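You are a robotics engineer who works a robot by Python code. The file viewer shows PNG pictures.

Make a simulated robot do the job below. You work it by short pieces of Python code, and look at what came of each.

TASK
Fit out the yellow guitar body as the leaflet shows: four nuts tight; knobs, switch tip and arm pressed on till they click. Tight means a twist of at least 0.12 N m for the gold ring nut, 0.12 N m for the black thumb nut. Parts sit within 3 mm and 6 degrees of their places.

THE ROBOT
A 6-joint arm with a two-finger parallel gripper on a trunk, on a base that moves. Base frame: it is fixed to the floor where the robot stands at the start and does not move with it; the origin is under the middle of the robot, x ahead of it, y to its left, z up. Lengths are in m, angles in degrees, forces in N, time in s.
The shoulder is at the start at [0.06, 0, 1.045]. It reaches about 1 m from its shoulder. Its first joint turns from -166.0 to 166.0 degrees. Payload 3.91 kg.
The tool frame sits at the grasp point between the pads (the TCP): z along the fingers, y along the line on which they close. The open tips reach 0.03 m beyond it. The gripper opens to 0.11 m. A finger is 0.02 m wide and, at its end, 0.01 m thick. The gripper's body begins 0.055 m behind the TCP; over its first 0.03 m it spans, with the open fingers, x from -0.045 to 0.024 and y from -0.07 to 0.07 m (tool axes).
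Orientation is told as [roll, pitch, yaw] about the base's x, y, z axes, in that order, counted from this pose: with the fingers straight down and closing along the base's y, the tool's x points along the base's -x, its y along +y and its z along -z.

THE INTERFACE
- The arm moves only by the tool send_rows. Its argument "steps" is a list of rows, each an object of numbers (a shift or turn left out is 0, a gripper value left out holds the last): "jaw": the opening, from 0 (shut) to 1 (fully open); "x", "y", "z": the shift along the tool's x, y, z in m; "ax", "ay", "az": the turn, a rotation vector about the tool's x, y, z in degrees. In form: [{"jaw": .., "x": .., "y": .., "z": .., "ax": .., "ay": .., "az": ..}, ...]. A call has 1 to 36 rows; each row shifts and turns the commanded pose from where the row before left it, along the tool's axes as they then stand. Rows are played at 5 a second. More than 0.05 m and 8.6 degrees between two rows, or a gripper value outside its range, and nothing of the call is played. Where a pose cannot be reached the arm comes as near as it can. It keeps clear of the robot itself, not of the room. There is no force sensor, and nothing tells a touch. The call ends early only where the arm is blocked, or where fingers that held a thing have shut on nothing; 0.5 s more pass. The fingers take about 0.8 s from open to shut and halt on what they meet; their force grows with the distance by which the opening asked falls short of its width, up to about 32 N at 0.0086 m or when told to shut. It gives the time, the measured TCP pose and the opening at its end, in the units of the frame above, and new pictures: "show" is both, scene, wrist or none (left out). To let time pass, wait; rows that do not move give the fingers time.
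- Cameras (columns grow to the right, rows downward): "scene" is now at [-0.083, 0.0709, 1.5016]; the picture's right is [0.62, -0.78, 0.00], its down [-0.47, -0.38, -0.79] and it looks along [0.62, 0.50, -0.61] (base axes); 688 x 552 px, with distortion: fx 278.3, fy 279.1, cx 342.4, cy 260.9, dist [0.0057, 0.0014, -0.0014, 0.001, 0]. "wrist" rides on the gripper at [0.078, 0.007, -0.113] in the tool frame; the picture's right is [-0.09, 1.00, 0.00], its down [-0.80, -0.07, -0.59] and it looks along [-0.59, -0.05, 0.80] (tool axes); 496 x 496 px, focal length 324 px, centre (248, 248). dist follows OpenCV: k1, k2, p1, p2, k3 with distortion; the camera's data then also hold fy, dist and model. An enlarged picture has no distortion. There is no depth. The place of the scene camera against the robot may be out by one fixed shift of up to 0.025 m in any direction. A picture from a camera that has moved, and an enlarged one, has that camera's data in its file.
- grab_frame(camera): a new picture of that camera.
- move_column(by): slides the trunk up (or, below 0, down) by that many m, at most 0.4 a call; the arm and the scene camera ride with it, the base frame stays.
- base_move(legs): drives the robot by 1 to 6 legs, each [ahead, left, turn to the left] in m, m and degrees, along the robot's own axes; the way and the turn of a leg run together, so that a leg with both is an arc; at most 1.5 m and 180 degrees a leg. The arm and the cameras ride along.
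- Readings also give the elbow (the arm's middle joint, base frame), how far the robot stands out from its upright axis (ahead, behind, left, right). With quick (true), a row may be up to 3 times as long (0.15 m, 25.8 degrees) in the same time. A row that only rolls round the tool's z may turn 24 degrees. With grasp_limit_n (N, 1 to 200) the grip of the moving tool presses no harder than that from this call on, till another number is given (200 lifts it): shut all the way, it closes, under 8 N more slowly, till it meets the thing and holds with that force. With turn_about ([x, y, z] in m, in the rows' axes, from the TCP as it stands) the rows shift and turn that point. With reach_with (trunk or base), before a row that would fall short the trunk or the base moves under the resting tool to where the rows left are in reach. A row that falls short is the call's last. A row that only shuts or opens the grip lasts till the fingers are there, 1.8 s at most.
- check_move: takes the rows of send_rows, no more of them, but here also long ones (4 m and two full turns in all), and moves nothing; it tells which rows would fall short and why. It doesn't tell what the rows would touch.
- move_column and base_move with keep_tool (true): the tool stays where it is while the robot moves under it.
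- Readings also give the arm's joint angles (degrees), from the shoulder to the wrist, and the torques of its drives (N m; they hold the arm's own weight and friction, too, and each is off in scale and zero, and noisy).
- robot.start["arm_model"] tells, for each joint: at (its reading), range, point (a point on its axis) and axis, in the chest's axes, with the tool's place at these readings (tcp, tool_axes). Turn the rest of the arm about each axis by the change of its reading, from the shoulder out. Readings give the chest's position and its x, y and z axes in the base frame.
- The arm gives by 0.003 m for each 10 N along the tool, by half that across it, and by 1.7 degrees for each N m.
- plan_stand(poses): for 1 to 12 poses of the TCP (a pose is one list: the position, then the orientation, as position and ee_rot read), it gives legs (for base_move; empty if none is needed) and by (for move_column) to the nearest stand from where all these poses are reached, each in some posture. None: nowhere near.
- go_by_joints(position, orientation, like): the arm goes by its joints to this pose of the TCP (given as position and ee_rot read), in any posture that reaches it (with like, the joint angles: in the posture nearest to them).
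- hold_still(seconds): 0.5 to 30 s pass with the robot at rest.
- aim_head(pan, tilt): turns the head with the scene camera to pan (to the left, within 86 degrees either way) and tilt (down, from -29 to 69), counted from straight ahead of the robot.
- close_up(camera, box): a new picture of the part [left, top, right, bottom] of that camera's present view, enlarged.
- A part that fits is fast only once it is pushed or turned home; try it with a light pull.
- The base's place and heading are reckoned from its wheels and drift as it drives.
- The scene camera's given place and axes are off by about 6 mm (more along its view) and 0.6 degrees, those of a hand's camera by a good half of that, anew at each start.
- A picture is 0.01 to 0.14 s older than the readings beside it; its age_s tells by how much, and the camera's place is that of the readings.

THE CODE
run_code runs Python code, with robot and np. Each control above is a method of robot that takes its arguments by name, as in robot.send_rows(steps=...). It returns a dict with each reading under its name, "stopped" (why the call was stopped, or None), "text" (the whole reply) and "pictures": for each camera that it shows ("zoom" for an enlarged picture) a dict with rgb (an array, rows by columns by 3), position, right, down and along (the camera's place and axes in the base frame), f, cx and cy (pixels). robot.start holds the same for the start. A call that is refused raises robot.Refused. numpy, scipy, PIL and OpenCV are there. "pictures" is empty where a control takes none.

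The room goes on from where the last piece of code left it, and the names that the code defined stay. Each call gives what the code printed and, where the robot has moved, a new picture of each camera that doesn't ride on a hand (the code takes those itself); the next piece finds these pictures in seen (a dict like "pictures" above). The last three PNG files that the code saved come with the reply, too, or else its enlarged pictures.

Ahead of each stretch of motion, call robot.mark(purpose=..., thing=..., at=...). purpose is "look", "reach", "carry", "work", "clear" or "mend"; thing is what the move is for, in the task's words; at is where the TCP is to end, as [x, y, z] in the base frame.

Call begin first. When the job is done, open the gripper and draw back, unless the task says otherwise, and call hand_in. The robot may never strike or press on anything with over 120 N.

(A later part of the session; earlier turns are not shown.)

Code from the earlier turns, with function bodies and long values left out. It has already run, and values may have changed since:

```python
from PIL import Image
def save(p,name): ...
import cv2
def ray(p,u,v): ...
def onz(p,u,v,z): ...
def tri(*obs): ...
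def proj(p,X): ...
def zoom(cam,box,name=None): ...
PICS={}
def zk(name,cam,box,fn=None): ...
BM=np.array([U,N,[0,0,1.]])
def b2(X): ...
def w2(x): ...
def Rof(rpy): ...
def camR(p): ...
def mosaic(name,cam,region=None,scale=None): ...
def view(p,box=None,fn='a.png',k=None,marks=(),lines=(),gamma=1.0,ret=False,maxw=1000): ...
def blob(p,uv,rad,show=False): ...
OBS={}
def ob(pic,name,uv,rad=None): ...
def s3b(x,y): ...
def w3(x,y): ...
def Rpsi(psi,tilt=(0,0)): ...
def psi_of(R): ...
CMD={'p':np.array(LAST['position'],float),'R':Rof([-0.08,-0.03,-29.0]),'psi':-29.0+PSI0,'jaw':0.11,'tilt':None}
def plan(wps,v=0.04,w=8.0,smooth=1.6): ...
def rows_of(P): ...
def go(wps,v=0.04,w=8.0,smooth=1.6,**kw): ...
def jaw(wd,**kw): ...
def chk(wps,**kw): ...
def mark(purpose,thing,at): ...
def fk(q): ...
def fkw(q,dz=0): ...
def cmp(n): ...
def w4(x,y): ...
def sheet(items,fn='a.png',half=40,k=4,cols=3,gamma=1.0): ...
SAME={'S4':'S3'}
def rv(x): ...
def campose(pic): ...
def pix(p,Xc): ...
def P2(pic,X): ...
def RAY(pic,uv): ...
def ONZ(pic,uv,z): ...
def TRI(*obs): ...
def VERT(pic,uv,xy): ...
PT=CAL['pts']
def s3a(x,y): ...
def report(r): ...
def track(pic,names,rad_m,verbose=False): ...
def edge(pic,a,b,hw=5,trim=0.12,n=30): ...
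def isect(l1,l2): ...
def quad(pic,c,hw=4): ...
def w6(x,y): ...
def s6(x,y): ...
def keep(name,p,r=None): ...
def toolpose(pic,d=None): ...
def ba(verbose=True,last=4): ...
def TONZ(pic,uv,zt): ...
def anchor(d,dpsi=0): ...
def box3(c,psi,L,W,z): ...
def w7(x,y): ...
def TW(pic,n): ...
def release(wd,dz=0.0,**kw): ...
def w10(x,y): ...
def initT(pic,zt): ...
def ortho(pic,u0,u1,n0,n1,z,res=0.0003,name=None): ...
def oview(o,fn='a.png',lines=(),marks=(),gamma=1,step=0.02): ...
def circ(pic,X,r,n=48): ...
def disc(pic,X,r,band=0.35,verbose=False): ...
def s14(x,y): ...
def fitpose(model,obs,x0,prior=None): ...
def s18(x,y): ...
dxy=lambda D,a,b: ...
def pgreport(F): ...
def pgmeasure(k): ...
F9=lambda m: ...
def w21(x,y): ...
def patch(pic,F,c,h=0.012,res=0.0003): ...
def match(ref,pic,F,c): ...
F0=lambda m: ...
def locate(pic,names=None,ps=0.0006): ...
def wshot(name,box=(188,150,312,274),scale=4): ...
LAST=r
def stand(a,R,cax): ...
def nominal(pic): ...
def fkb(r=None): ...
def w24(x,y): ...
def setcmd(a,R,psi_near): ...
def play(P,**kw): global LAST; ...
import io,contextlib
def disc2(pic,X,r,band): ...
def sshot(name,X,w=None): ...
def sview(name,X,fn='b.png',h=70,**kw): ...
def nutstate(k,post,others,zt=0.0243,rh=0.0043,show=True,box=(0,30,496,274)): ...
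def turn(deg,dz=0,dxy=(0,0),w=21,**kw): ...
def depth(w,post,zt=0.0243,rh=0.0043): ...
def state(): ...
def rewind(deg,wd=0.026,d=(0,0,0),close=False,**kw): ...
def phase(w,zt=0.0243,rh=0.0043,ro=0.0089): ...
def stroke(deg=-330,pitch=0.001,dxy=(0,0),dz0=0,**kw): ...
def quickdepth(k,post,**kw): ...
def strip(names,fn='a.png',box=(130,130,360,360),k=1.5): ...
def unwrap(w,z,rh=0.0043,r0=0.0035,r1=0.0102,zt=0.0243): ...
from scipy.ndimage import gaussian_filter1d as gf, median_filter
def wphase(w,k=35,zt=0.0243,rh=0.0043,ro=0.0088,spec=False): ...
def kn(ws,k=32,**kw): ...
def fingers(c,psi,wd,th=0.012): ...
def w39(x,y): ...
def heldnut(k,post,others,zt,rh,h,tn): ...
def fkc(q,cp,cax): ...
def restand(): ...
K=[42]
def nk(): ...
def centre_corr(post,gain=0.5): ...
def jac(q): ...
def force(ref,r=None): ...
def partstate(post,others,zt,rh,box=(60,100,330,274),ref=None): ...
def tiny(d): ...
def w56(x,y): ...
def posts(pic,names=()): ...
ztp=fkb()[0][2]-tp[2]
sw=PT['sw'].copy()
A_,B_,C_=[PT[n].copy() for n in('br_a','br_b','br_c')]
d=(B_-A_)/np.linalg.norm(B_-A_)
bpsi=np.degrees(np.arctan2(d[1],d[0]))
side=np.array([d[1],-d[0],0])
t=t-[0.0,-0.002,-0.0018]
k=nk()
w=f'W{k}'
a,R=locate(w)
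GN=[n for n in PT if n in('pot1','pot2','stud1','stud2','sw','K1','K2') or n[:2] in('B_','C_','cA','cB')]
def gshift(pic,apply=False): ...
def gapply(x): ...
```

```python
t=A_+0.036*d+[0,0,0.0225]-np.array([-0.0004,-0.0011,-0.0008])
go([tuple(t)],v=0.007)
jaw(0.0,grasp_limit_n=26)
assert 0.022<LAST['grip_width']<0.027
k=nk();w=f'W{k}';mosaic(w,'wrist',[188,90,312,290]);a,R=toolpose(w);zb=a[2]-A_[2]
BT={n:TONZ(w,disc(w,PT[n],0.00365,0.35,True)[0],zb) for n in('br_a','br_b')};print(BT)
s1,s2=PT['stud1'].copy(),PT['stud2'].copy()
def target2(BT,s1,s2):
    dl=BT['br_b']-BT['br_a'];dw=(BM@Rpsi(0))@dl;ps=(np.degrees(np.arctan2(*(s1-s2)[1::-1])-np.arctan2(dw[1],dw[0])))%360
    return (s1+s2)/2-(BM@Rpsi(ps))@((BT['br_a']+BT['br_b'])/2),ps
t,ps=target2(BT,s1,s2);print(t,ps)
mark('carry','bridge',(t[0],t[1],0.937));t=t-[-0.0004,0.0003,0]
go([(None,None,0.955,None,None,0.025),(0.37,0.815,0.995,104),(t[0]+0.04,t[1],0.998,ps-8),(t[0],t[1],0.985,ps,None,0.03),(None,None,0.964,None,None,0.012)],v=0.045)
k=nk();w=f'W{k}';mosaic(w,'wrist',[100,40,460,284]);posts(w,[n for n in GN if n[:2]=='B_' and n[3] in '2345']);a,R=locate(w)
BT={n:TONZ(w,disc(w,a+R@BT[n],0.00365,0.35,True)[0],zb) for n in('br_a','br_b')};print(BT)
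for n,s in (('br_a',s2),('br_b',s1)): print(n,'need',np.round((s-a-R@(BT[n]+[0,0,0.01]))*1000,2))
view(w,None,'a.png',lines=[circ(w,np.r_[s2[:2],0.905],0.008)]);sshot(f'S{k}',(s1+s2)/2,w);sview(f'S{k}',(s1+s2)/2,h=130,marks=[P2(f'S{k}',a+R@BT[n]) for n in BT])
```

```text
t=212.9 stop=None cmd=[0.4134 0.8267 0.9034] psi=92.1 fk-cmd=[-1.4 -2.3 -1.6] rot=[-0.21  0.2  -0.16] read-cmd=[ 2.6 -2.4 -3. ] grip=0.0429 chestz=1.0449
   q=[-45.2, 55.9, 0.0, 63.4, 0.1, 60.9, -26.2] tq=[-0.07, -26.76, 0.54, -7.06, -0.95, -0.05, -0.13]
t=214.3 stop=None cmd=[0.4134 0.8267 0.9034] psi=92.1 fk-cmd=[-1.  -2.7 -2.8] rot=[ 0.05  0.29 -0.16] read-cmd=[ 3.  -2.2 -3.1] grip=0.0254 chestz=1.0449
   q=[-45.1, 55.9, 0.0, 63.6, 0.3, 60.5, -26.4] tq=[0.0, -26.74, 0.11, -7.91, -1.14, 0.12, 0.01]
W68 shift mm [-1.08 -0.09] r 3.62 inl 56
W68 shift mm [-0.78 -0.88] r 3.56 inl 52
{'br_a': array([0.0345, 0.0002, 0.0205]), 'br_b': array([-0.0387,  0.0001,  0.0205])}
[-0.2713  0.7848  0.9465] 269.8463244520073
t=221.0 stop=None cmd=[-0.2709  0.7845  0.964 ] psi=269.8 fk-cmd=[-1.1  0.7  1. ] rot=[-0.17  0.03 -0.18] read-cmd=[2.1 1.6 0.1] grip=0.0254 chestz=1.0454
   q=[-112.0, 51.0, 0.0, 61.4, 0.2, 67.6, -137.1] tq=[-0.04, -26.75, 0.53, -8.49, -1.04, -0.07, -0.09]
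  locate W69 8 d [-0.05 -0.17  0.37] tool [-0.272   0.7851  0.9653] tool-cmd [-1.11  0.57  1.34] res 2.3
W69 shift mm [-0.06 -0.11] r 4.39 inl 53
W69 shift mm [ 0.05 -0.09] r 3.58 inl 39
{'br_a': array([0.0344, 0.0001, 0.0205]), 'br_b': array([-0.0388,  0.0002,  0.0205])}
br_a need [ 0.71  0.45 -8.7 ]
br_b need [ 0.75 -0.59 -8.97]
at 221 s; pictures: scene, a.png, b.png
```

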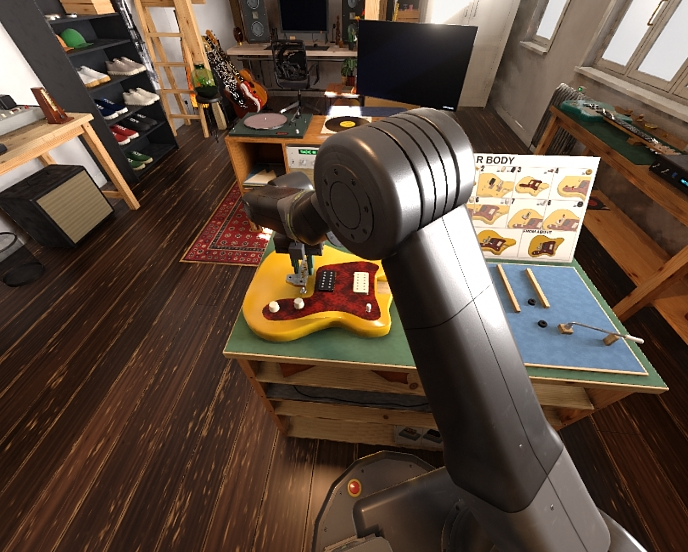

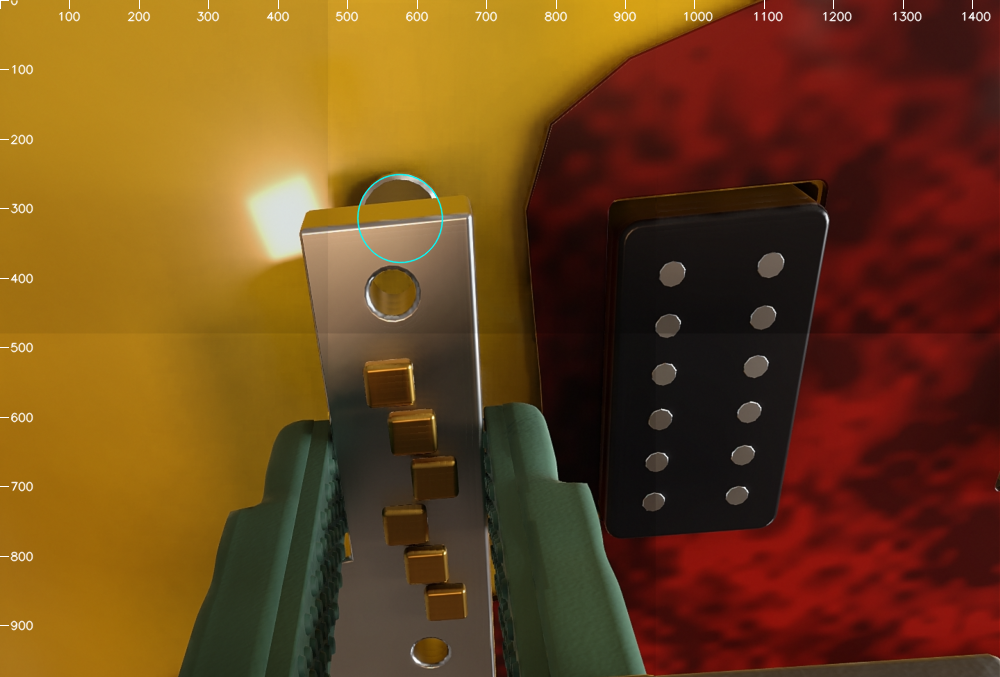

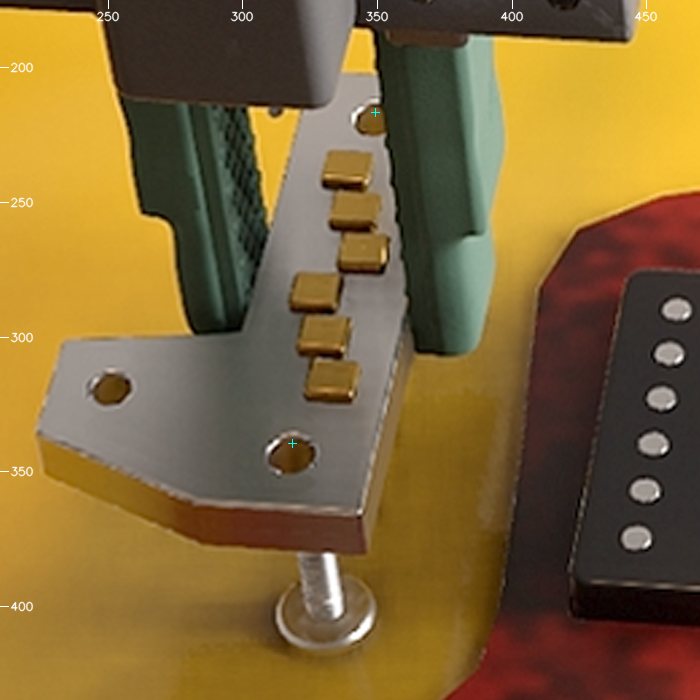

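```python
sp=f'S{k}'
for n in BT:
    uvw=P2(w,a+R@BT[n]);X0=ONZ(w,uvw,a[2]-0.0218)
    uvs=disc(sp,X0,0.0036,0.3,True)[0];X,e=TRI((w,uvw),(sp,uvs));print(n,X,e,(X-a)@R)
    BT[n]=(X-a)@R
gshift(sp)
for n,s in (('br_a',s2),('br_b',s1)): print(n,'need',np.round((s-a-R@(BT[n]+[0,0,0.01]))*1000,2))
print(np.linalg.norm(BT['br_a']-BT['br_b']))
for z in (0.903,0.904,0.905): print(z,disc('W7',np.r_[s1[:2],z],0.0074,0.1,True)[1])
sheet([(sp,P2(sp,a+R@BT[n]),20) for n in BT],k=4,cols=2)
```

```text
S69 shift mm [-0.62 -0.26] r 2.59 inl 19
br_a [-0.2721  0.8189  0.9434] [0.33, 0.33] [ 0.0339 -0.0003  0.0218]
S69 shift mm [ 0.16 -0.06] r 3.58 inl 33
br_b [-0.272   0.745   0.9435] [0.07, 0.07] [-0.04    0.0002  0.022 ]
S69 19 shift mm [ 0.22 -0.22] deg 0.01 rms 0.21
br_a need [ 1.11  0.96 -7.41]
br_b need [ 0.77  0.65 -7.53]
0.07389547718986868
W7 shift mm [-0.74  0.49] r 7.36 inl 69
0.903 [-0.272   0.7461  0.903 ]
W7 shift mm [-0.43  0.24] r 7.32 inl 69
0.904 [-0.2717  0.7459  0.904 ]
W7 shift mm [-0.13 -0.01] r 7.27 inl 67
0.905 [-0.2714  0.7456  0.905 ]
at 221 s; pictures: a.png
```

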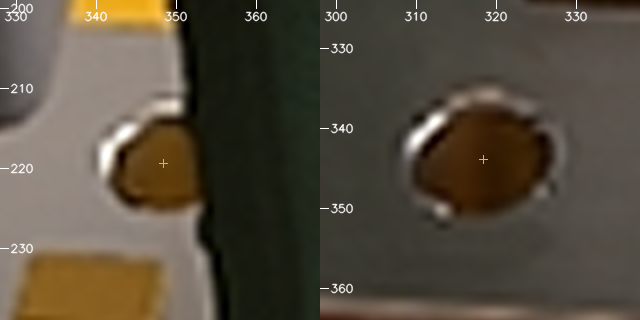

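```python
FREE=LAST;c0=b2(CMD['p'])
go([(c0[0]+0.0007,c0[1]+0.0007,0.9595,CMD['psi']+0.05),(None,None,0.951)],v=0.005)
def brcheck():
    k=nk();w=f'W{k}';mosaic(w,'wrist',[188,90,436,290])
    with contextlib.redirect_stdout(io.StringIO()): posts(w,[n for n in GN if n[:2]=='B_' and n[3] in '345'])
    a,R=locate(w);uv=disc(w,a+R@BT['br_b'],0.00365,0.3)[0];print('slip',np.round((TONZ(w,uv,BT['br_b'][2])-BT['br_b'])*1000,2),'force',force(FREE))
    for n,s in (('br_a',s2),('br_b',s1)): print(n,'need',np.round((s-a-R@(BT[n]+[0,0,0.01]))*1000,2))
    view(w,None,'a.png',maxw=700);sshot(f'S{k}',(s1+s2)/2,w);sview(f'S{k}',(s1+s2)/2,h=130);return a,R
a,R=brcheck()
if force(FREE)[2]<4:
    go([(None,None,0.9355)],v=0.006);a,R=brcheck()
```

```text
t=222.3 stop=None cmd=[-0.2702  0.7852  0.951 ] psi=269.9 fk-cmd=[-1.2 -0.5 -0. ] rot=[-0.17  0.03 -0.25] read-cmd=[2.5 1.1 0. ] grip=0.0254 chestz=1.0454
   q=[-112.0, 51.9, 0.0, 62.2, 0.2, 65.9, -137.1] tq=[0.17, -26.75, 0.3, -8.12, -0.98, 0.02, -0.09]
  locate W70 6 d [0.79 0.3  0.47] tool [-0.2705  0.785   0.9514] tool-cmd [-0.37 -0.2   0.43] res 2.1
slip [ 0.25 -0.17  0.  ] force [-0.3  0.4  0.2]
br_a need [-0.35  1.02  6.49]
br_b need [-0.65  0.71  6.39]
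t=223.6 stop=None cmd=[-0.2702  0.7852  0.9355] psi=269.9 fk-cmd=[-1.2 -0.5  2.1] rot=[-0.16  0.03 -0.15] read-cmd=[2.4 1.4 2. ] grip=0.0254 chestz=1.0455
   q=[-112.0, 52.9, 0.0, 62.7, 0.2, 64.4, -137.2] tq=[-0.12, -24.49, 0.31, -7.42, -1.02, -0.06, -0.04]
  locate W71 6 d [0.73 0.69 0.12] tool [-0.2706  0.7854  0.9378] tool-cmd [-0.43  0.21  2.26] res 2.4
slip [ 0.5  -0.64  0.  ] force [-0.5 -0.5  3.4]
br_a need [-0.23  0.61 20.16]
br_b need [-0.66  0.3  20.07]
at 224 s; pictures: scene, a.png, b.png
```

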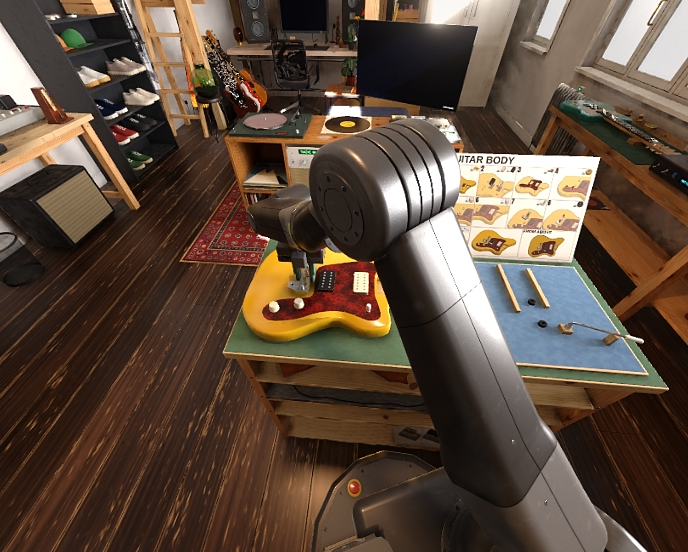

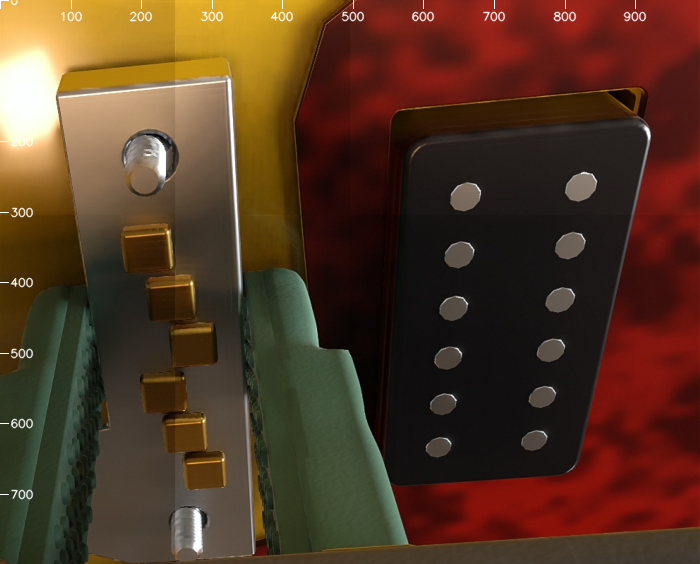

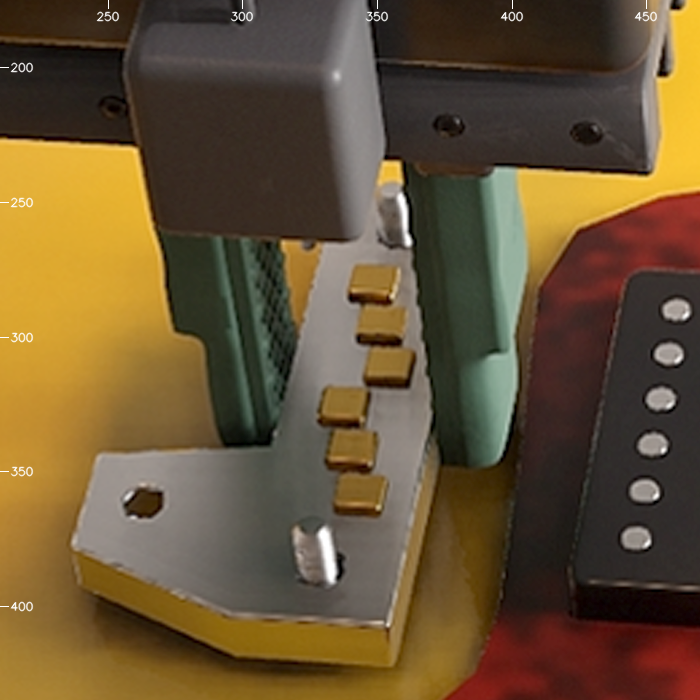

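```python
w,sp='W71','S71'
posts(w,('stud2',));a,R=locate(w)
f71=lambda x,y:np.array([x,y])*992/700
c=P2(sp,(s1+s2)/2);g71=lambda x,y:np.array([round(c[0]-130),round(c[1]-130)])+np.array([x,y])*260/700
for A,B in (((148,247),(375,281)),((171,297),(382,321)),((194,344),(390,363)),((164,393),(344,403)),((185,434),(352,446)),((206,471),(361,492))):
    print(TRI((w,f71(*A)),(sp,g71(*B))))
print('bridge top',a+R@BT['br_a'],a+R@BT['br_b'])
print(TRI(('W39',w39(315,276)),('W67',np.array([443,384])/0.8)),TRI(('W39',w39(258,267)),('W67',np.array([470,440])/0.8)),A_)
b1,b2_=PT['blk1'].copy(),PT['blk2'].copy();print(b1,b2_,PT['gold1'])
view('W21',[160,470,370,670],'a.png',lines=[circ('W21',b1,0.0084),(circ('W21',b1-[0,0,0.009],0.009),(255,0,255))],gamma=0.5,k=3.5)
view(sp,[290,260,390,420],'b.png',k=5.5)
```

```text
stud2 [-0.08 -0.2 ] 2.02 65
  locate W71 7 d [0.74 0.77 0.06] tool [-0.2706  0.7855  0.9377] tool-cmd [-0.42  0.29  2.2 ] res 2.6
(array([-0.272 ,  0.8058,  0.9178]), [0.13, 0.13])
(array([-0.2692,  0.7966,  0.918 ]), [0.12, 0.12])
(array([-0.2662,  0.7874,  0.9181]), [0.06, 0.06])
(array([-0.2723,  0.7779,  0.9182]), [0.1, 0.1])
(array([-0.2694,  0.7687,  0.9183]), [0.12, 0.12])
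(array([-0.2662,  0.7594,  0.918 ]), [0.06, 0.06])
bridge top [-0.2707  0.8193  0.9158] [-0.2706  0.7454  0.9159]
(array([0.4159, 0.8038, 0.8818]), [0.02, 0.02]) (array([0.4124, 0.813 , 0.8818]), [0.09, 0.09]) [0.4143 0.7897 0.8801]
[0.33   0.7127 0.8781] [0.3299 0.7791 0.8781] [0.3411 0.6456 0.8768]
at 224 s; pictures: a.png, b.png
```

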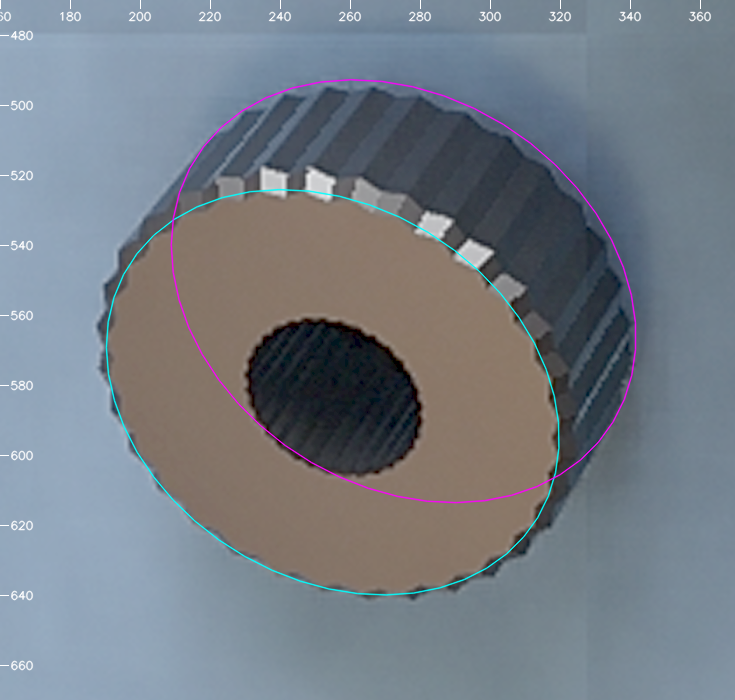

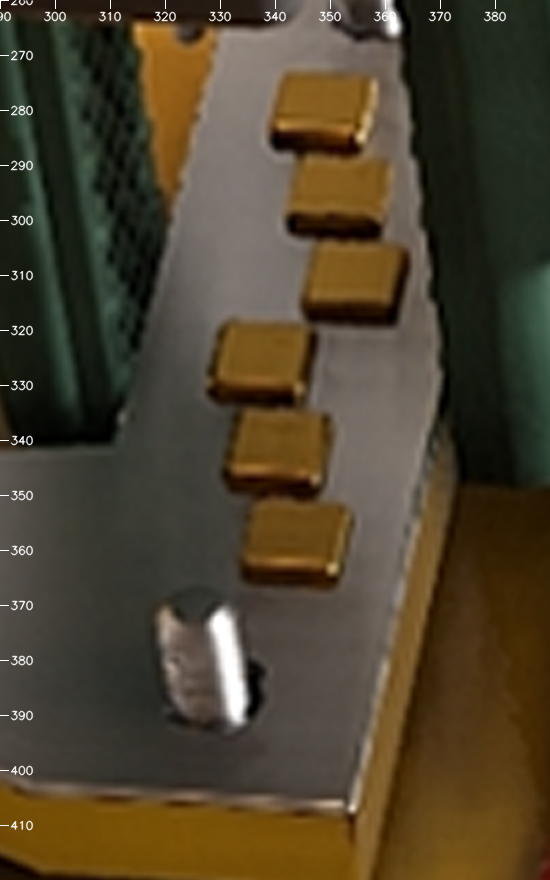

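```python
mark('clear','bridge',(-0.27,0.785,0.975))
release(0.034,0.0015)
def reachnut(name,psi,thing,wp0):
    g=PT[name].copy();mark('reach',thing,(g[0],g[1],g[2]+0.0245));t=g-[-0.0003,-0.0012,0]
    go(wp0+[(t[0]-0.04,t[1],0.985,psi+np.sign(CMD['psi']-psi)*min(12,abs(CMD['psi']-psi)*0.08)),(t[0],t[1],0.955,psi),(None,None,0.917,None,None,0.016)],v=0.045,w=8.4)
    k=nk();w=f'W{k}';wshot(w,(188,130,312,254));OBS[w,name]=disc(w,g,0.00327,0.45,True)[0];a,R=locate(w);e=a-b2(CMD['p']);e[2]=min(e[2],-0.001)
    go([tuple(g+[0,0,0.0245]-e)],v=0.007)
    k=nk();w=f'W{k}';wshot(w);OBS[w,name]=disc(w,g,0.00327,0.45,True)[0];a,R=locate(w);T=(g-a)@R;print('nut in tool',T)
    view(w,None,'a.png',k=1.2,gamma=0.7,marks=[OBS[w,name]]);return g,a,R
g,a,R=reachnut('blk1',205,'black thumb nut',[(None,None,0.975,None,None,0.02),(-0.235,0.78,0.997,266,0.03)])
sp=f'S{K[0]}';sshot(sp,np.array([-0.25,0.75,0.92]));view(sp,None,'b.png',marks=[P2(sp,PT[n]) for n in('K1','K2','stud1','stud2','B_n0')],k=1.3);gshift(sp);
```

```text
t=224.7 stop=None cmd=[-0.2702  0.7852  0.937 ] psi=269.9 fk-cmd=[ 0.6 -0.4  0.2] rot=[-0.24 -0.17 -0.21] read-cmd=[ 4.3  0.9 -0.7] grip=0.0334 chestz=1.0454
   q=[-111.9, 52.9, 0.0, 62.8, 0.1, 64.5, -137.2] tq=[0.22, -26.07, 0.52, -7.62, -0.94, 0.05, -0.09]
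t=229.8 stop=None cmd=[0.3303 0.7139 0.917 ] psi=205.0 fk-cmd=[-1.1  0.9 -0.8] rot=[ 0.03 -0.08  0.01] read-cmd=[ 1.7  0.7 -0.5] grip=0.0304 chestz=1.0457
   q=[-48.9, 41.4, 0.0, 90.9, -0.1, 47.6, -135.4] tq=[0.06, -20.41, 0.14, -5.51, -0.88, 0.0, -0.07]
W72 shift mm [-0.85  0.58] r 3.28 inl 68
  locate W72 1 d [ 0.73 -0.6  -0.21] tool [0.3298 0.7142 0.9159] tool-cmd [-0.41  0.27 -1.06] res 0.2
t=231.0 stop=None cmd=[0.3304 0.7124 0.9037] psi=205.0 fk-cmd=[-2.1 -0.5  0.1] rot=[-0.06 -0.04  0.  ] read-cmd=[ 1.5 -1.4 -0.6] grip=0.0304 chestz=1.0457
   q=[-48.9, 42.5, 0.0, 91.7, -0.1, 45.8, -135.4] tq=[0.48, -19.67, 0.19, -5.16, -0.78, -0.08, -0.14]
W73 shift mm [-0.98  0.17] r 3.29 inl 61
  locate W73 1 d [ 0.79 -0.23 -0.32] tool [0.329  0.7117 0.9034] tool-cmd [-1.35 -0.72 -0.26] res 0.2
nut in tool [ 0.0013 -0.0005  0.0253]
S73 26 shift mm [ 0.14 -0.14] deg 0.056 rms 0.22
at 231 s; pictures: scene, a.png, b.png
```

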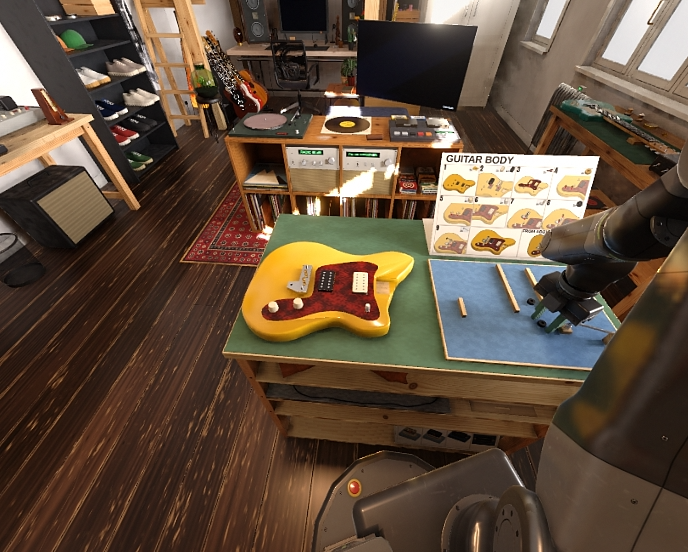

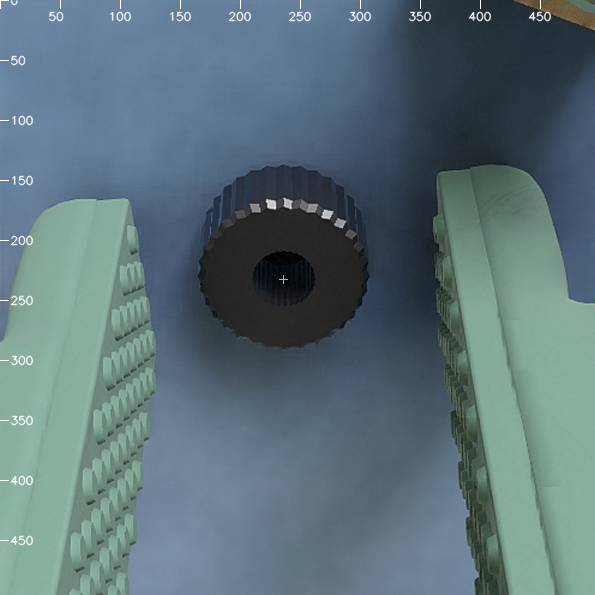

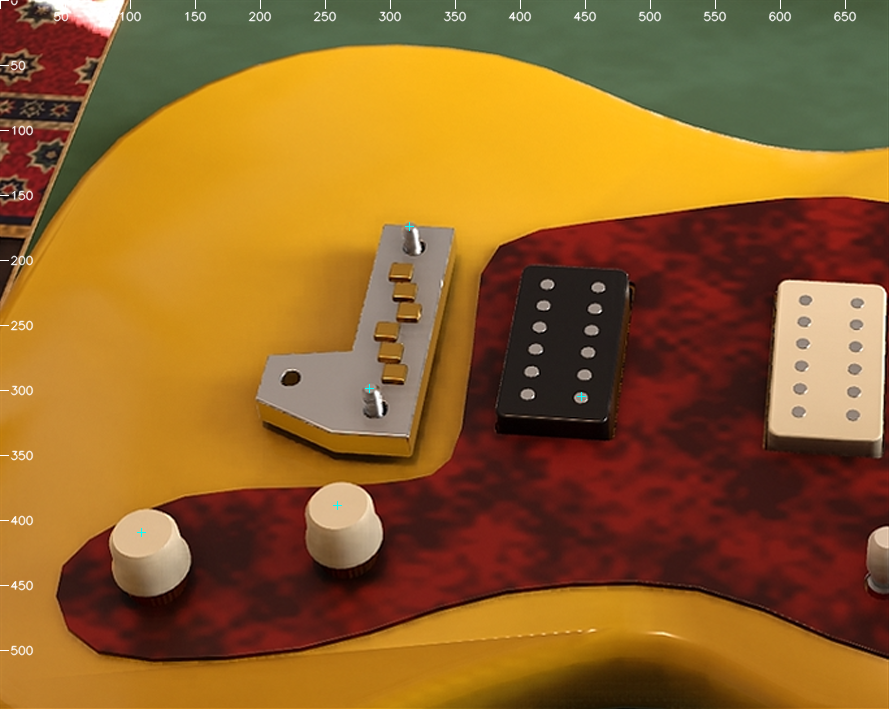

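```python
def carrynut(g,a,post,psi,thing,eg):
    s=state();s[:2]+=0.8*(g-a)[:2];s[2]+=0.6*(g[2]+0.0247-a[2]);s[4]=0;play(np.array([s,s]),grasp_limit_n=18)
    assert 0.013<LAST['grip_width']<0.02
    zt=fkb()[0][2]-g[2];p=PT[post];mark('carry',thing,(p[0],p[1],0.955));t=p-eg;c0=b2(CMD['p']);ps0=CMD['psi']
    go([(None,None,0.955,None,None,0.025),(c0[0]-0.04,c0[1],0.997,ps0+8),(t[0]+0.04,t[1],0.998,psi-6),(t[0],t[1],0.983,psi,None,0.03),(None,None,0.9625,None,None,0.012)],v=0.045)
    return zt
def nutover(post,zt,marks):
    k=nk();w,sp=f'W{k}',f'S{k}';mosaic(w,'wrist',[188,50,496,290]);posts(w,marks);a,R=locate(w)
    uv=disc(w,a+R@[0.0003,0,zt],0.00327,0.45,True)[0];T=TONZ(w,uv,zt);sshot(sp,PT[post],w)
    uvs=disc(sp,a+R@T,0.00327,0.4,True)[0];X,e=TRI((w,uv),(sp,uvs));T2=(X-a)@R;print('nut by fk',T,'by two cameras',T2,e)
    T=0.3*T+0.7*T2;need=PT[post]-a-R@(T+[0,0,0.008]);print('need',np.round(need*1000,2))
    view(w,None,'a.png',maxw=800,gamma=0.7,marks=[uv]);sview(sp,PT[post],marks=[uvs]);return T,need
Bn=[n for n in GN if n[:2]=='B_']
zt=carrynut(g,a,'stud2',295,'black thumb nut',np.array([-0.0005,0.0002,0]))
TN,need=nutover('stud2',zt,[n for n in Bn if n[3] in '345'])
```

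```text
t=232.3 stop=None cmd=[0.3311 0.7132 0.9033] psi=205.0 fk-cmd=[-1.3 -0.7 -1. ] rot=[-0.13  0.06  0.04] read-cmd=[ 2.9 -0.7 -0.6] grip=0.0162 chestz=1.0457
   q=[-48.7, 42.8, 0.0, 91.4, 0.0, 45.9, -135.7] tq=[-0.07, -20.6, 0.38, -5.52, -0.89, -0.03, -0.09]
t=237.3 stop=None cmd=[-0.2705  0.8196  0.9625] psi=295.0 fk-cmd=[-1.   0.1  1.7] rot=[ 0.06  0.24 -0.23] read-cmd=[3.1 1.8 1. ] grip=0.0162 chestz=1.0449
   q=[-109.9, 54.3, 0.0, 55.0, 0.2, 70.4, -164.3] tq=[0.06, -27.6, 0.41, -8.1, -0.96, -0.07, -0.1]
B_f3 REJ [ 5.  -3.7] [1.15 1.49] 0.064
  locate W74 5 d [0.44 0.36 0.25] tool [-0.2711  0.8201  0.9645] tool-cmd [-0.59  0.41  2.  ] res 1.8
W74 shift mm [ 0.46 -0.83] r 3.32 inl 31
S74 shift mm [ 0.2  -0.28] r 3.26 inl 32
nut by fk [-0.0006  0.0001  0.0242] by two cameras [-0.0008  0.0001  0.0245] [0.06, 0.06]
need [-0.18  0.39 -6.11]
at 237 s; pictures: scene, a.png, b.png
```

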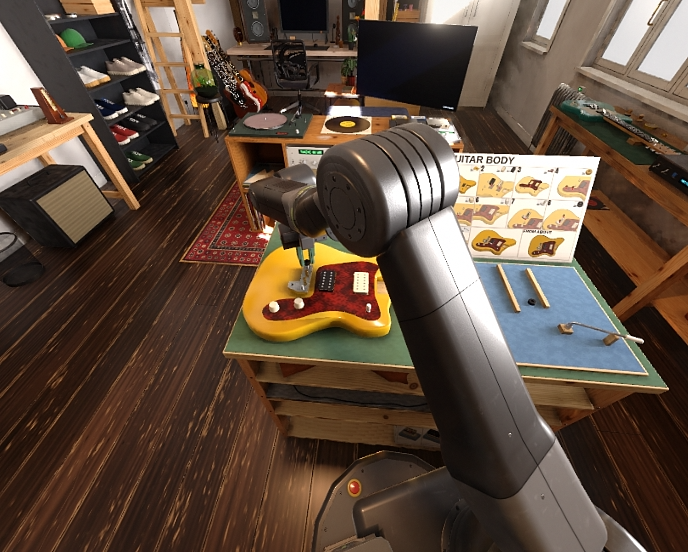

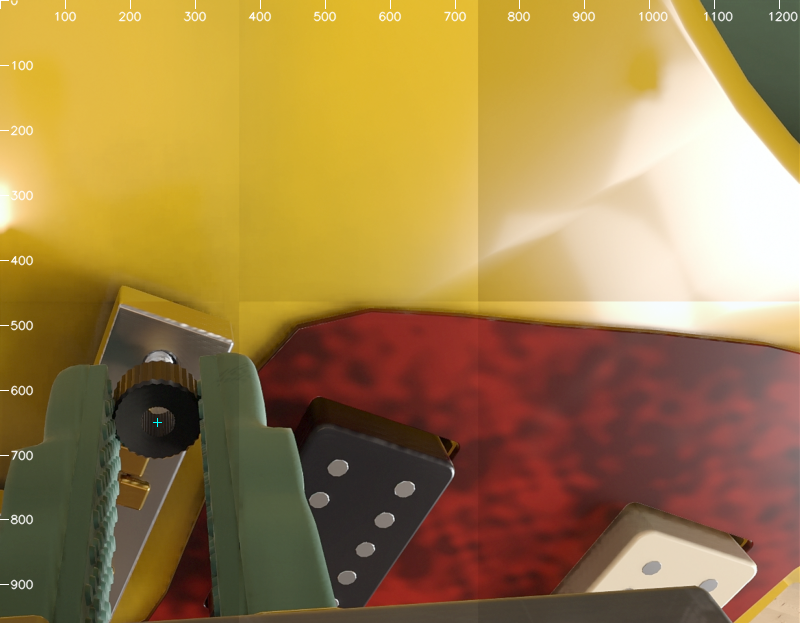

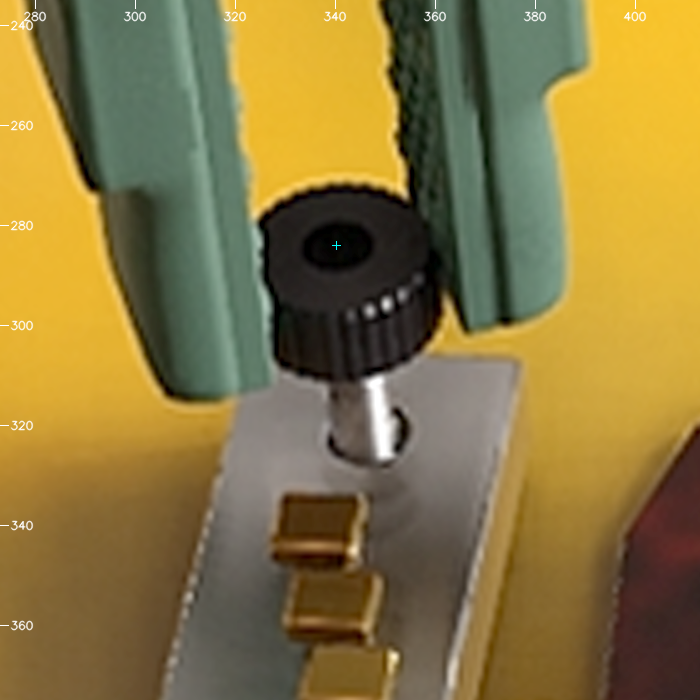

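```python
FREE=LAST;c0=b2(CMD['p'])
def bnut(post,marks=(),zt=0.0245,box=(188,150,312,274),scene=True):
    k=nk();w,sp=f'W{k}',f'S{k}';mosaic(w,'wrist',list(box))
    with contextlib.redirect_stdout(io.StringIO()): posts(w,marks);a,R=locate(w)
    msg=f'  [{k}] marks {sum(p==w for p,n in OBS)} tool-post {np.round((a-PT[post])*1000,2)} force {force(FREE)}'
    try: uv,c,r_,ni=disc2(w,a+R@[0,0,zt],0.00327,0.45);msg+=f' nut in tool {np.round(TONZ(w,uv,zt)*1000,2)} ({ni}) top(wrist) {VERT(w,uv,PT[post])[0]}'
    except Exception: pass
    c=P2(w,a+R@[0,0,zt]);A=view(w,[c[0]-130,c[1]-130,c[0]+130,c[1]+130],k=1.95,gamma=0.6,ret=True)[:505,:505]
    if scene:
        cc=sshot(sp,PT[post],w);B=view(sp,[cc[0]-50,cc[1]-50,cc[0]+50,cc[1]+50],k=5.06,gamma=0.6,ret=True)[:505,:505];A=np.hstack([A,B])
    print(msg);Image.fromarray(A).save(f'p{k}.png');return a,R
go([(c0[0]+need[0],c0[1]+need[1],0.959),(None,None,0.9518)],v=0.004)
a,R=bnut('stud2',['B_n5','B_f5','B_n4'],box=(188,166,436,290))
```

```text
t=238.5 stop=None cmd=[-0.2707  0.82    0.9518] psi=295.0 fk-cmd=[-1.2 -0.2  1.3] rot=[ 0.25  0.16 -0.27] read-cmd=[ 3.7  0.5 -0.4] grip=0.0163 chestz=1.0449
   q=[-110.0, 55.0, 0.0, 55.6, 0.0, 69.0, -164.1] tq=[-1.57, -27.26, 0.34, -7.54, -0.81, 0.33, -0.09]
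  [75] marks 3 tool-post [-0.47  0.43 27.48] force [-0.3  2.2 -0.3] nut in tool [-0.47  0.11 24.5 ] (34) top(wrist) 0.9286
at 238 s; pictures: scene, p75.png
```

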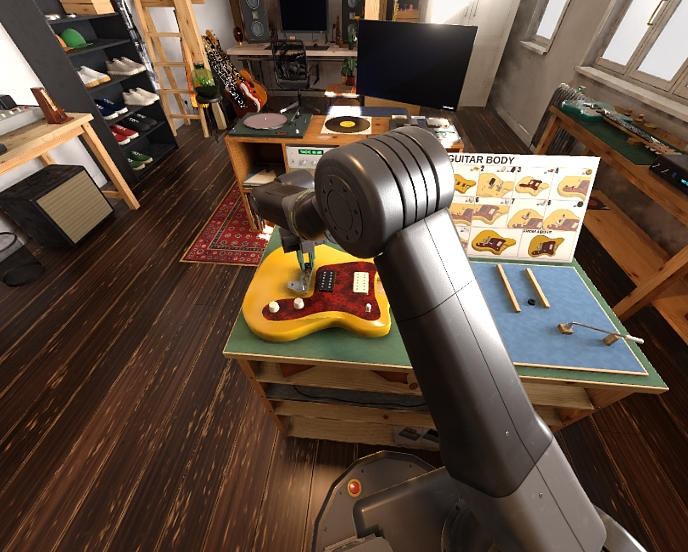

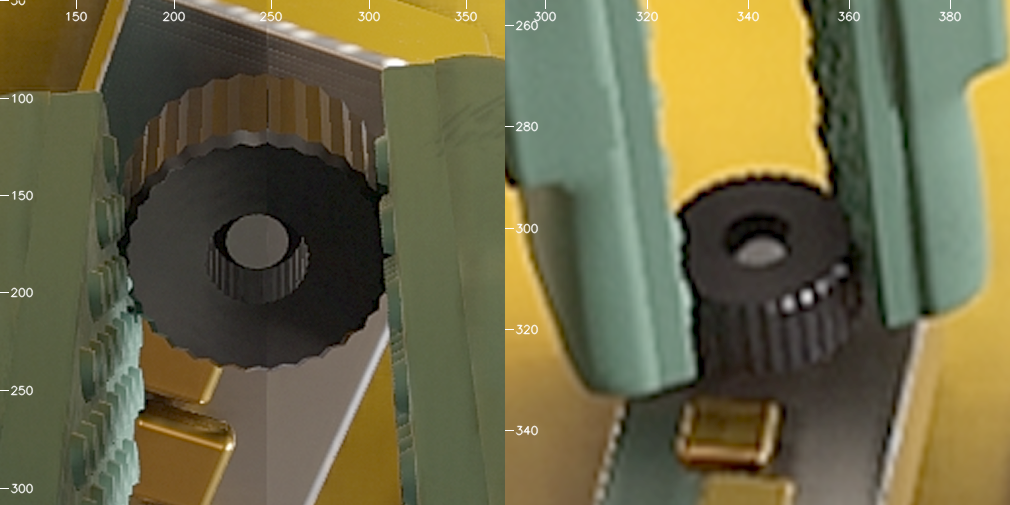

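```python
go([(None,None,0.9492)],v=0.004)
f=force(FREE);print(f)
a,R=bnut('stud2',['stud2'])
def bdepth(w,post): return depth(w,post,zt=0.0245,rh=0.00327) if (w,post) in OBS else None
print(bdepth(f'W{K[0]}','stud2'))
if f[2]>1.8:
    mark('work','black thumb nut',(s2[0],s2[1],0.9495))
    turn(-329,-0.0007,dxy=(0.0002,-0.0002));a,R=bnut('stud2',['stud2']);print(bdepth(f'W{K[0]}','stud2'))
```

```text
t=239.4 stop=None cmd=[-0.2707  0.82    0.9492] psi=295.0 fk-cmd=[-0.6 -0.6  3.3] rot=[ 0.26  0.04 -0.23] read-cmd=[3.7 0.4 2.1] grip=0.0161 chestz=1.045
   q=[-110.0, 55.1, 0.0, 55.6, -0.1, 69.0, -164.1] tq=[-1.31, -22.16, 0.35, -6.44, -0.41, 0.0, -0.03]
[0.8 0.6 7.2]
  [76] marks 1 tool-post [-0.22  0.14 26.25] force [0.8 0.6 7.2] nut in tool [-0.76  0.07 24.5 ] (24) top(wrist) 0.9285
-1.43
t=243.2 stop=None cmd=[-0.2705  0.8198  0.9485] psi=-34.0 fk-cmd=[-0.5 -0.1  2. ] rot=[-0.17 -0.08 -0.11] read-cmd=[2.9 1.2 2.1] grip=0.0161 chestz=1.0449
   q=[-109.9, 55.4, 0.0, 55.3, 0.1, 69.4, 164.6] tq=[-0.69, -23.89, 0.37, -6.26, -0.48, 0.08, -0.13]
  [77] marks 1 tool-post [-0.06 -0.03 24.43] force [0.2 1.1 5.4] nut in tool [-0.01  0.1  24.5 ] (71) top(wrist) 0.926
-1.92
at 243 s; pictures: scene, p76.png, p77.png
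```

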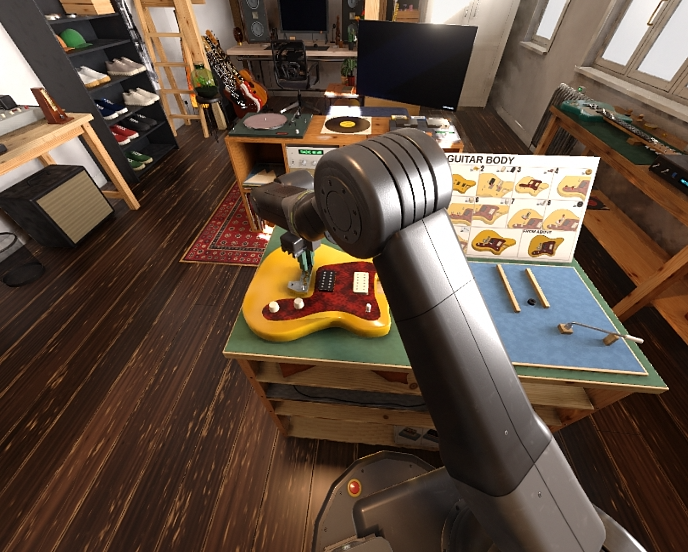

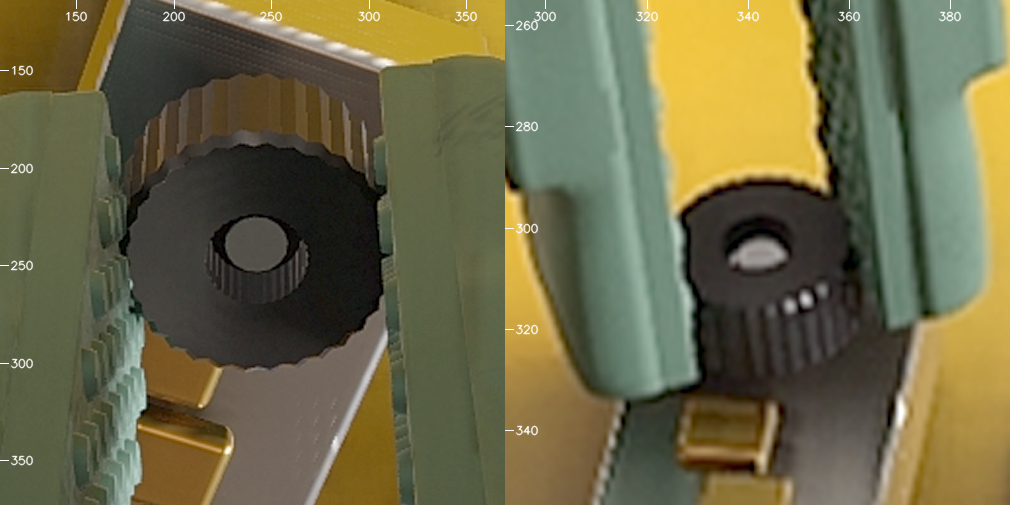

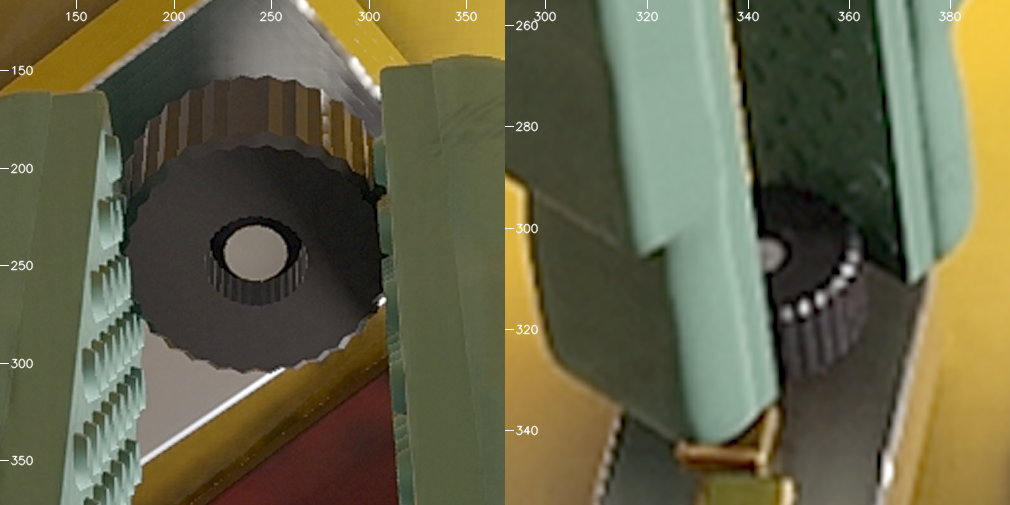

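```python
def bdepth(w,post,ret=False):
    X=ONZ(w,OBS[w,post],PT[post][2]);im=cv2.GaussianBlur(PICS[w]['rgb'],(0,0),0.8).astype(np.float32).mean(2);t=np.linspace(0,2*np.pi,180,endpoint=False);e=np.c_[np.cos(t),np.sin(t),0*t]
    ds=np.arange(-3.5,3.5,0.04);sc=[];im=np.sqrt(im)
    def samp(c,r): p=P2(w,c+r*e).astype(np.float32);return cv2.remap(im,p[None,:,0],p[None,:,1],cv2.INTER_LINEAR)[0]
    for dd in ds:
        c=X-[0,0,dd/1000];sc.append(np.clip(samp(c,0.00342)-samp(c,0.00312),-0.3,1.0).mean()+0.7*np.clip(np.abs(samp(c,0.0087)-samp(c,0.0081)),0,1.0).mean()-0.7*np.clip(np.abs(samp(c,0.0081)-samp(c,0.0077)),0,1.0).mean())
    dd=ds[np.argmax(gf(np.array(sc),3))]
    return X-[0,0,dd/1000] if ret else round(float(dd),2)
print([bdepth(w,'stud2') for w in('W76','W77')])
def bstroke(post,d1,deg=329,back=None,**kw):
    a,_=toolpose(f'W{K[0]}');cc=0.5*(PT[post]-a)[:2]
    zc=max(PT[post][2]-d1/1000+0.0245,0.9492+0.0011*deg/360)-EZ
    rewind(back or deg,d=(cc[0],cc[1],zc-b2(CMD['p'])[2]))
    stroke(-deg,0.0011,**kw);bnut(post,[post],scene=False);d=bdepth(f'W{K[0]}',post);print('depth',d);return d
EZ=0.0010
d1=bdepth('W77','stud2')
for i in range(2):
    d2=bstroke('stud2',d1);assert d2-d1>0.5;d1=d2
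```

```text
[-1.82, -1.02]
t=247.2 stop=None cmd=[-0.2704  0.8198  0.9505] psi=295.0 fk-cmd=[-0.9  0.7 -0.1] rot=[-0.2  -0.24  0.14] read-cmd=[ 2.7  1.7 -0.3] grip=0.0261 chestz=1.0449
   q=[-109.9, 55.5, 0.0, 55.1, 0.0, 69.6, -164.6] tq=[-0.32, -26.83, 0.54, -8.37, -1.04, 0.0, -0.06]
t=251.9 stop=None cmd=[-0.2704  0.8198  0.9495] psi=-34.0 fk-cmd=[-0.3 -0.5  0.1] rot=[-0.23 -0.13 -0.2 ] read-cmd=[ 3.6  1.  -0.7] grip=0.0161 chestz=1.0453
   q=[-109.9, 55.5, 0.0, 55.3, 0.1, 69.4, 164.7] tq=[-1.34, -26.29, 0.41, -9.23, -0.82, -1.05, -0.13]
  [78] marks 1 tool-post [ 0.49 -0.33 23.62] force [ 3.8 -3.1  2.4] nut in tool [ 0.19 -0.01 24.5 ] (71) top(wrist) 0.926
depth -0.14
t=256.0 stop=None cmd=[-0.2707  0.82    0.9496] psi=295.0 fk-cmd=[-2.2 -0.7 -0.3] rot=[-0.06 -0.24  0.17] read-cmd=[1.6 1.3 0.1] grip=0.0262 chestz=1.0447
   q=[-110.1, 55.5, 0.0, 55.3, -0.1, 69.3, -164.4] tq=[-0.22, -27.38, -0.01, -7.31, -1.18, -0.13, -0.11]
t=260.4 stop=stopped in row 13: the held thing left the tool; the commanded pose is now the measured one cmd=[-0.2707  0.82    0.9486] psi=-34.0 fk-cmd=[ 1.5 -1.4  0.8] rot=[-0.44  0.02 97.51] read-cmd=[ 4.6 -0.2  0.6] grip=0.0 chestz=1.0446
   q=[-109.9, 55.3, 0.0, 55.7, 0.0, 69.3, 67.0] tq=[-1.45, -27.46, 0.53, -8.17, -0.63, -0.4, 0.01]
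t: 260.4
position: [0.2471, 0.8257, 0.9492]
ee_rot: [-0.4, 0.2, 28.7]
grip_width: 0.0
joint angles: [-109.9, 55.3, 0.0, 55.7, 0.0, 69.3, 67.0]
joint torques: [-1.45, -27.46, 0.53, -8.17, -0.63, -0.4, 0.01]
elbow: [0.2164, 0.5016, 1.3315]
joints allow a turn about the tool's z of: [100.0, -240.0]
trunk travel left (down, up): [-0.46, 0.08]
robot x, y, heading: [0.1921, 0.1935, -14.4]
stands out: [0.28, 0.28, 0.686, 0.28]
chest position: [0.1889, 0.1949, 1.0446]
chest axes: [[0.9694, -0.2456, 0.001], [0.2456, 0.9694, -0.0022], [-0.0004, 0.0024, 1.0]]
head pan, tilt: [74.0, 45.0]
stopped in row 13: the held thing left the tool; the commanded pose is now the measured one
Traceback (most recent call last):
  File "code104", line 19, in <module>
    d2=bstroke('stud2',d1);assert d2-d1>0.5;d1=d2
  File "code104", line 15, in bstroke
    stroke(-deg,0.0011,**kw);bnut(post,[post],scene=False);d=bdepth(f'W{K[0]}',post);print('depth',d);return d
    ~~~~~~^^^^^^^^^^^^^^^^^^
  File "code61", line 14, in stroke
    return play(np.array(L+list(P)),**kw)
  File "code56", line 15, in play
    if r['stopped'] or 'out of reach' in r['text']: print(r['text']);raise RuntimeError('stopped')
                                                                     ^^^^^^^^^^^^^^^^^^^^^^^^^^^^^
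RuntimeError: stopped
at 260 s; pictures: scene, p78.png
```

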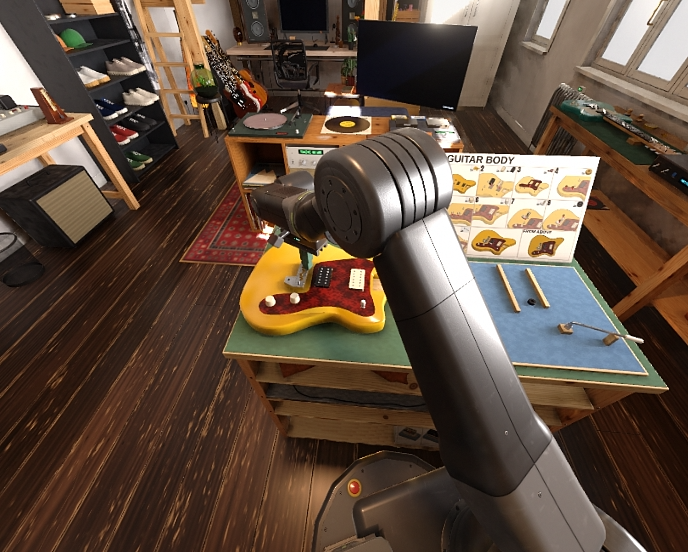

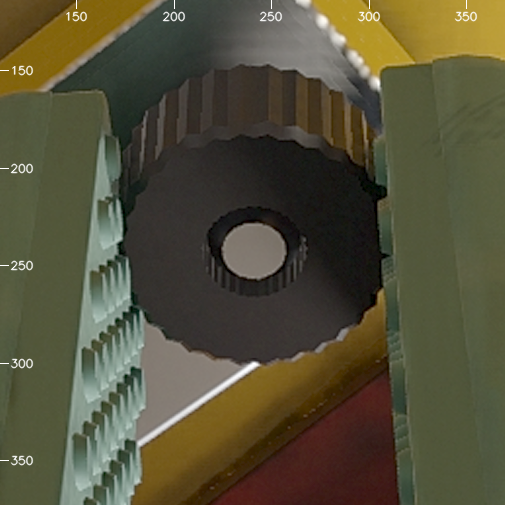

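```python
k=nk();w,sp=f'W{k}',f'S{k}'
mosaic(w,'wrist',[0,0,496,290]);mosaic(sp,'scene',[225,235,405,345]);SAME[sp]='S24';PICS[sp]['with']=w
view(w,None,'a.png',marks=[P2(w,PT[n]) for n in('stud1','stud2')],gamma=0.8);view(sp,None,'b.png',marks=[P2(sp,PT[n]) for n in('stud1','stud2','K1','K2','B_n0','C_n0')],gamma=0.8)
view(w,[750,550,1250,1000],'c.png',gamma=0.6)
```

```text
at 260 s; pictures: a.png, b.png, c.png
```

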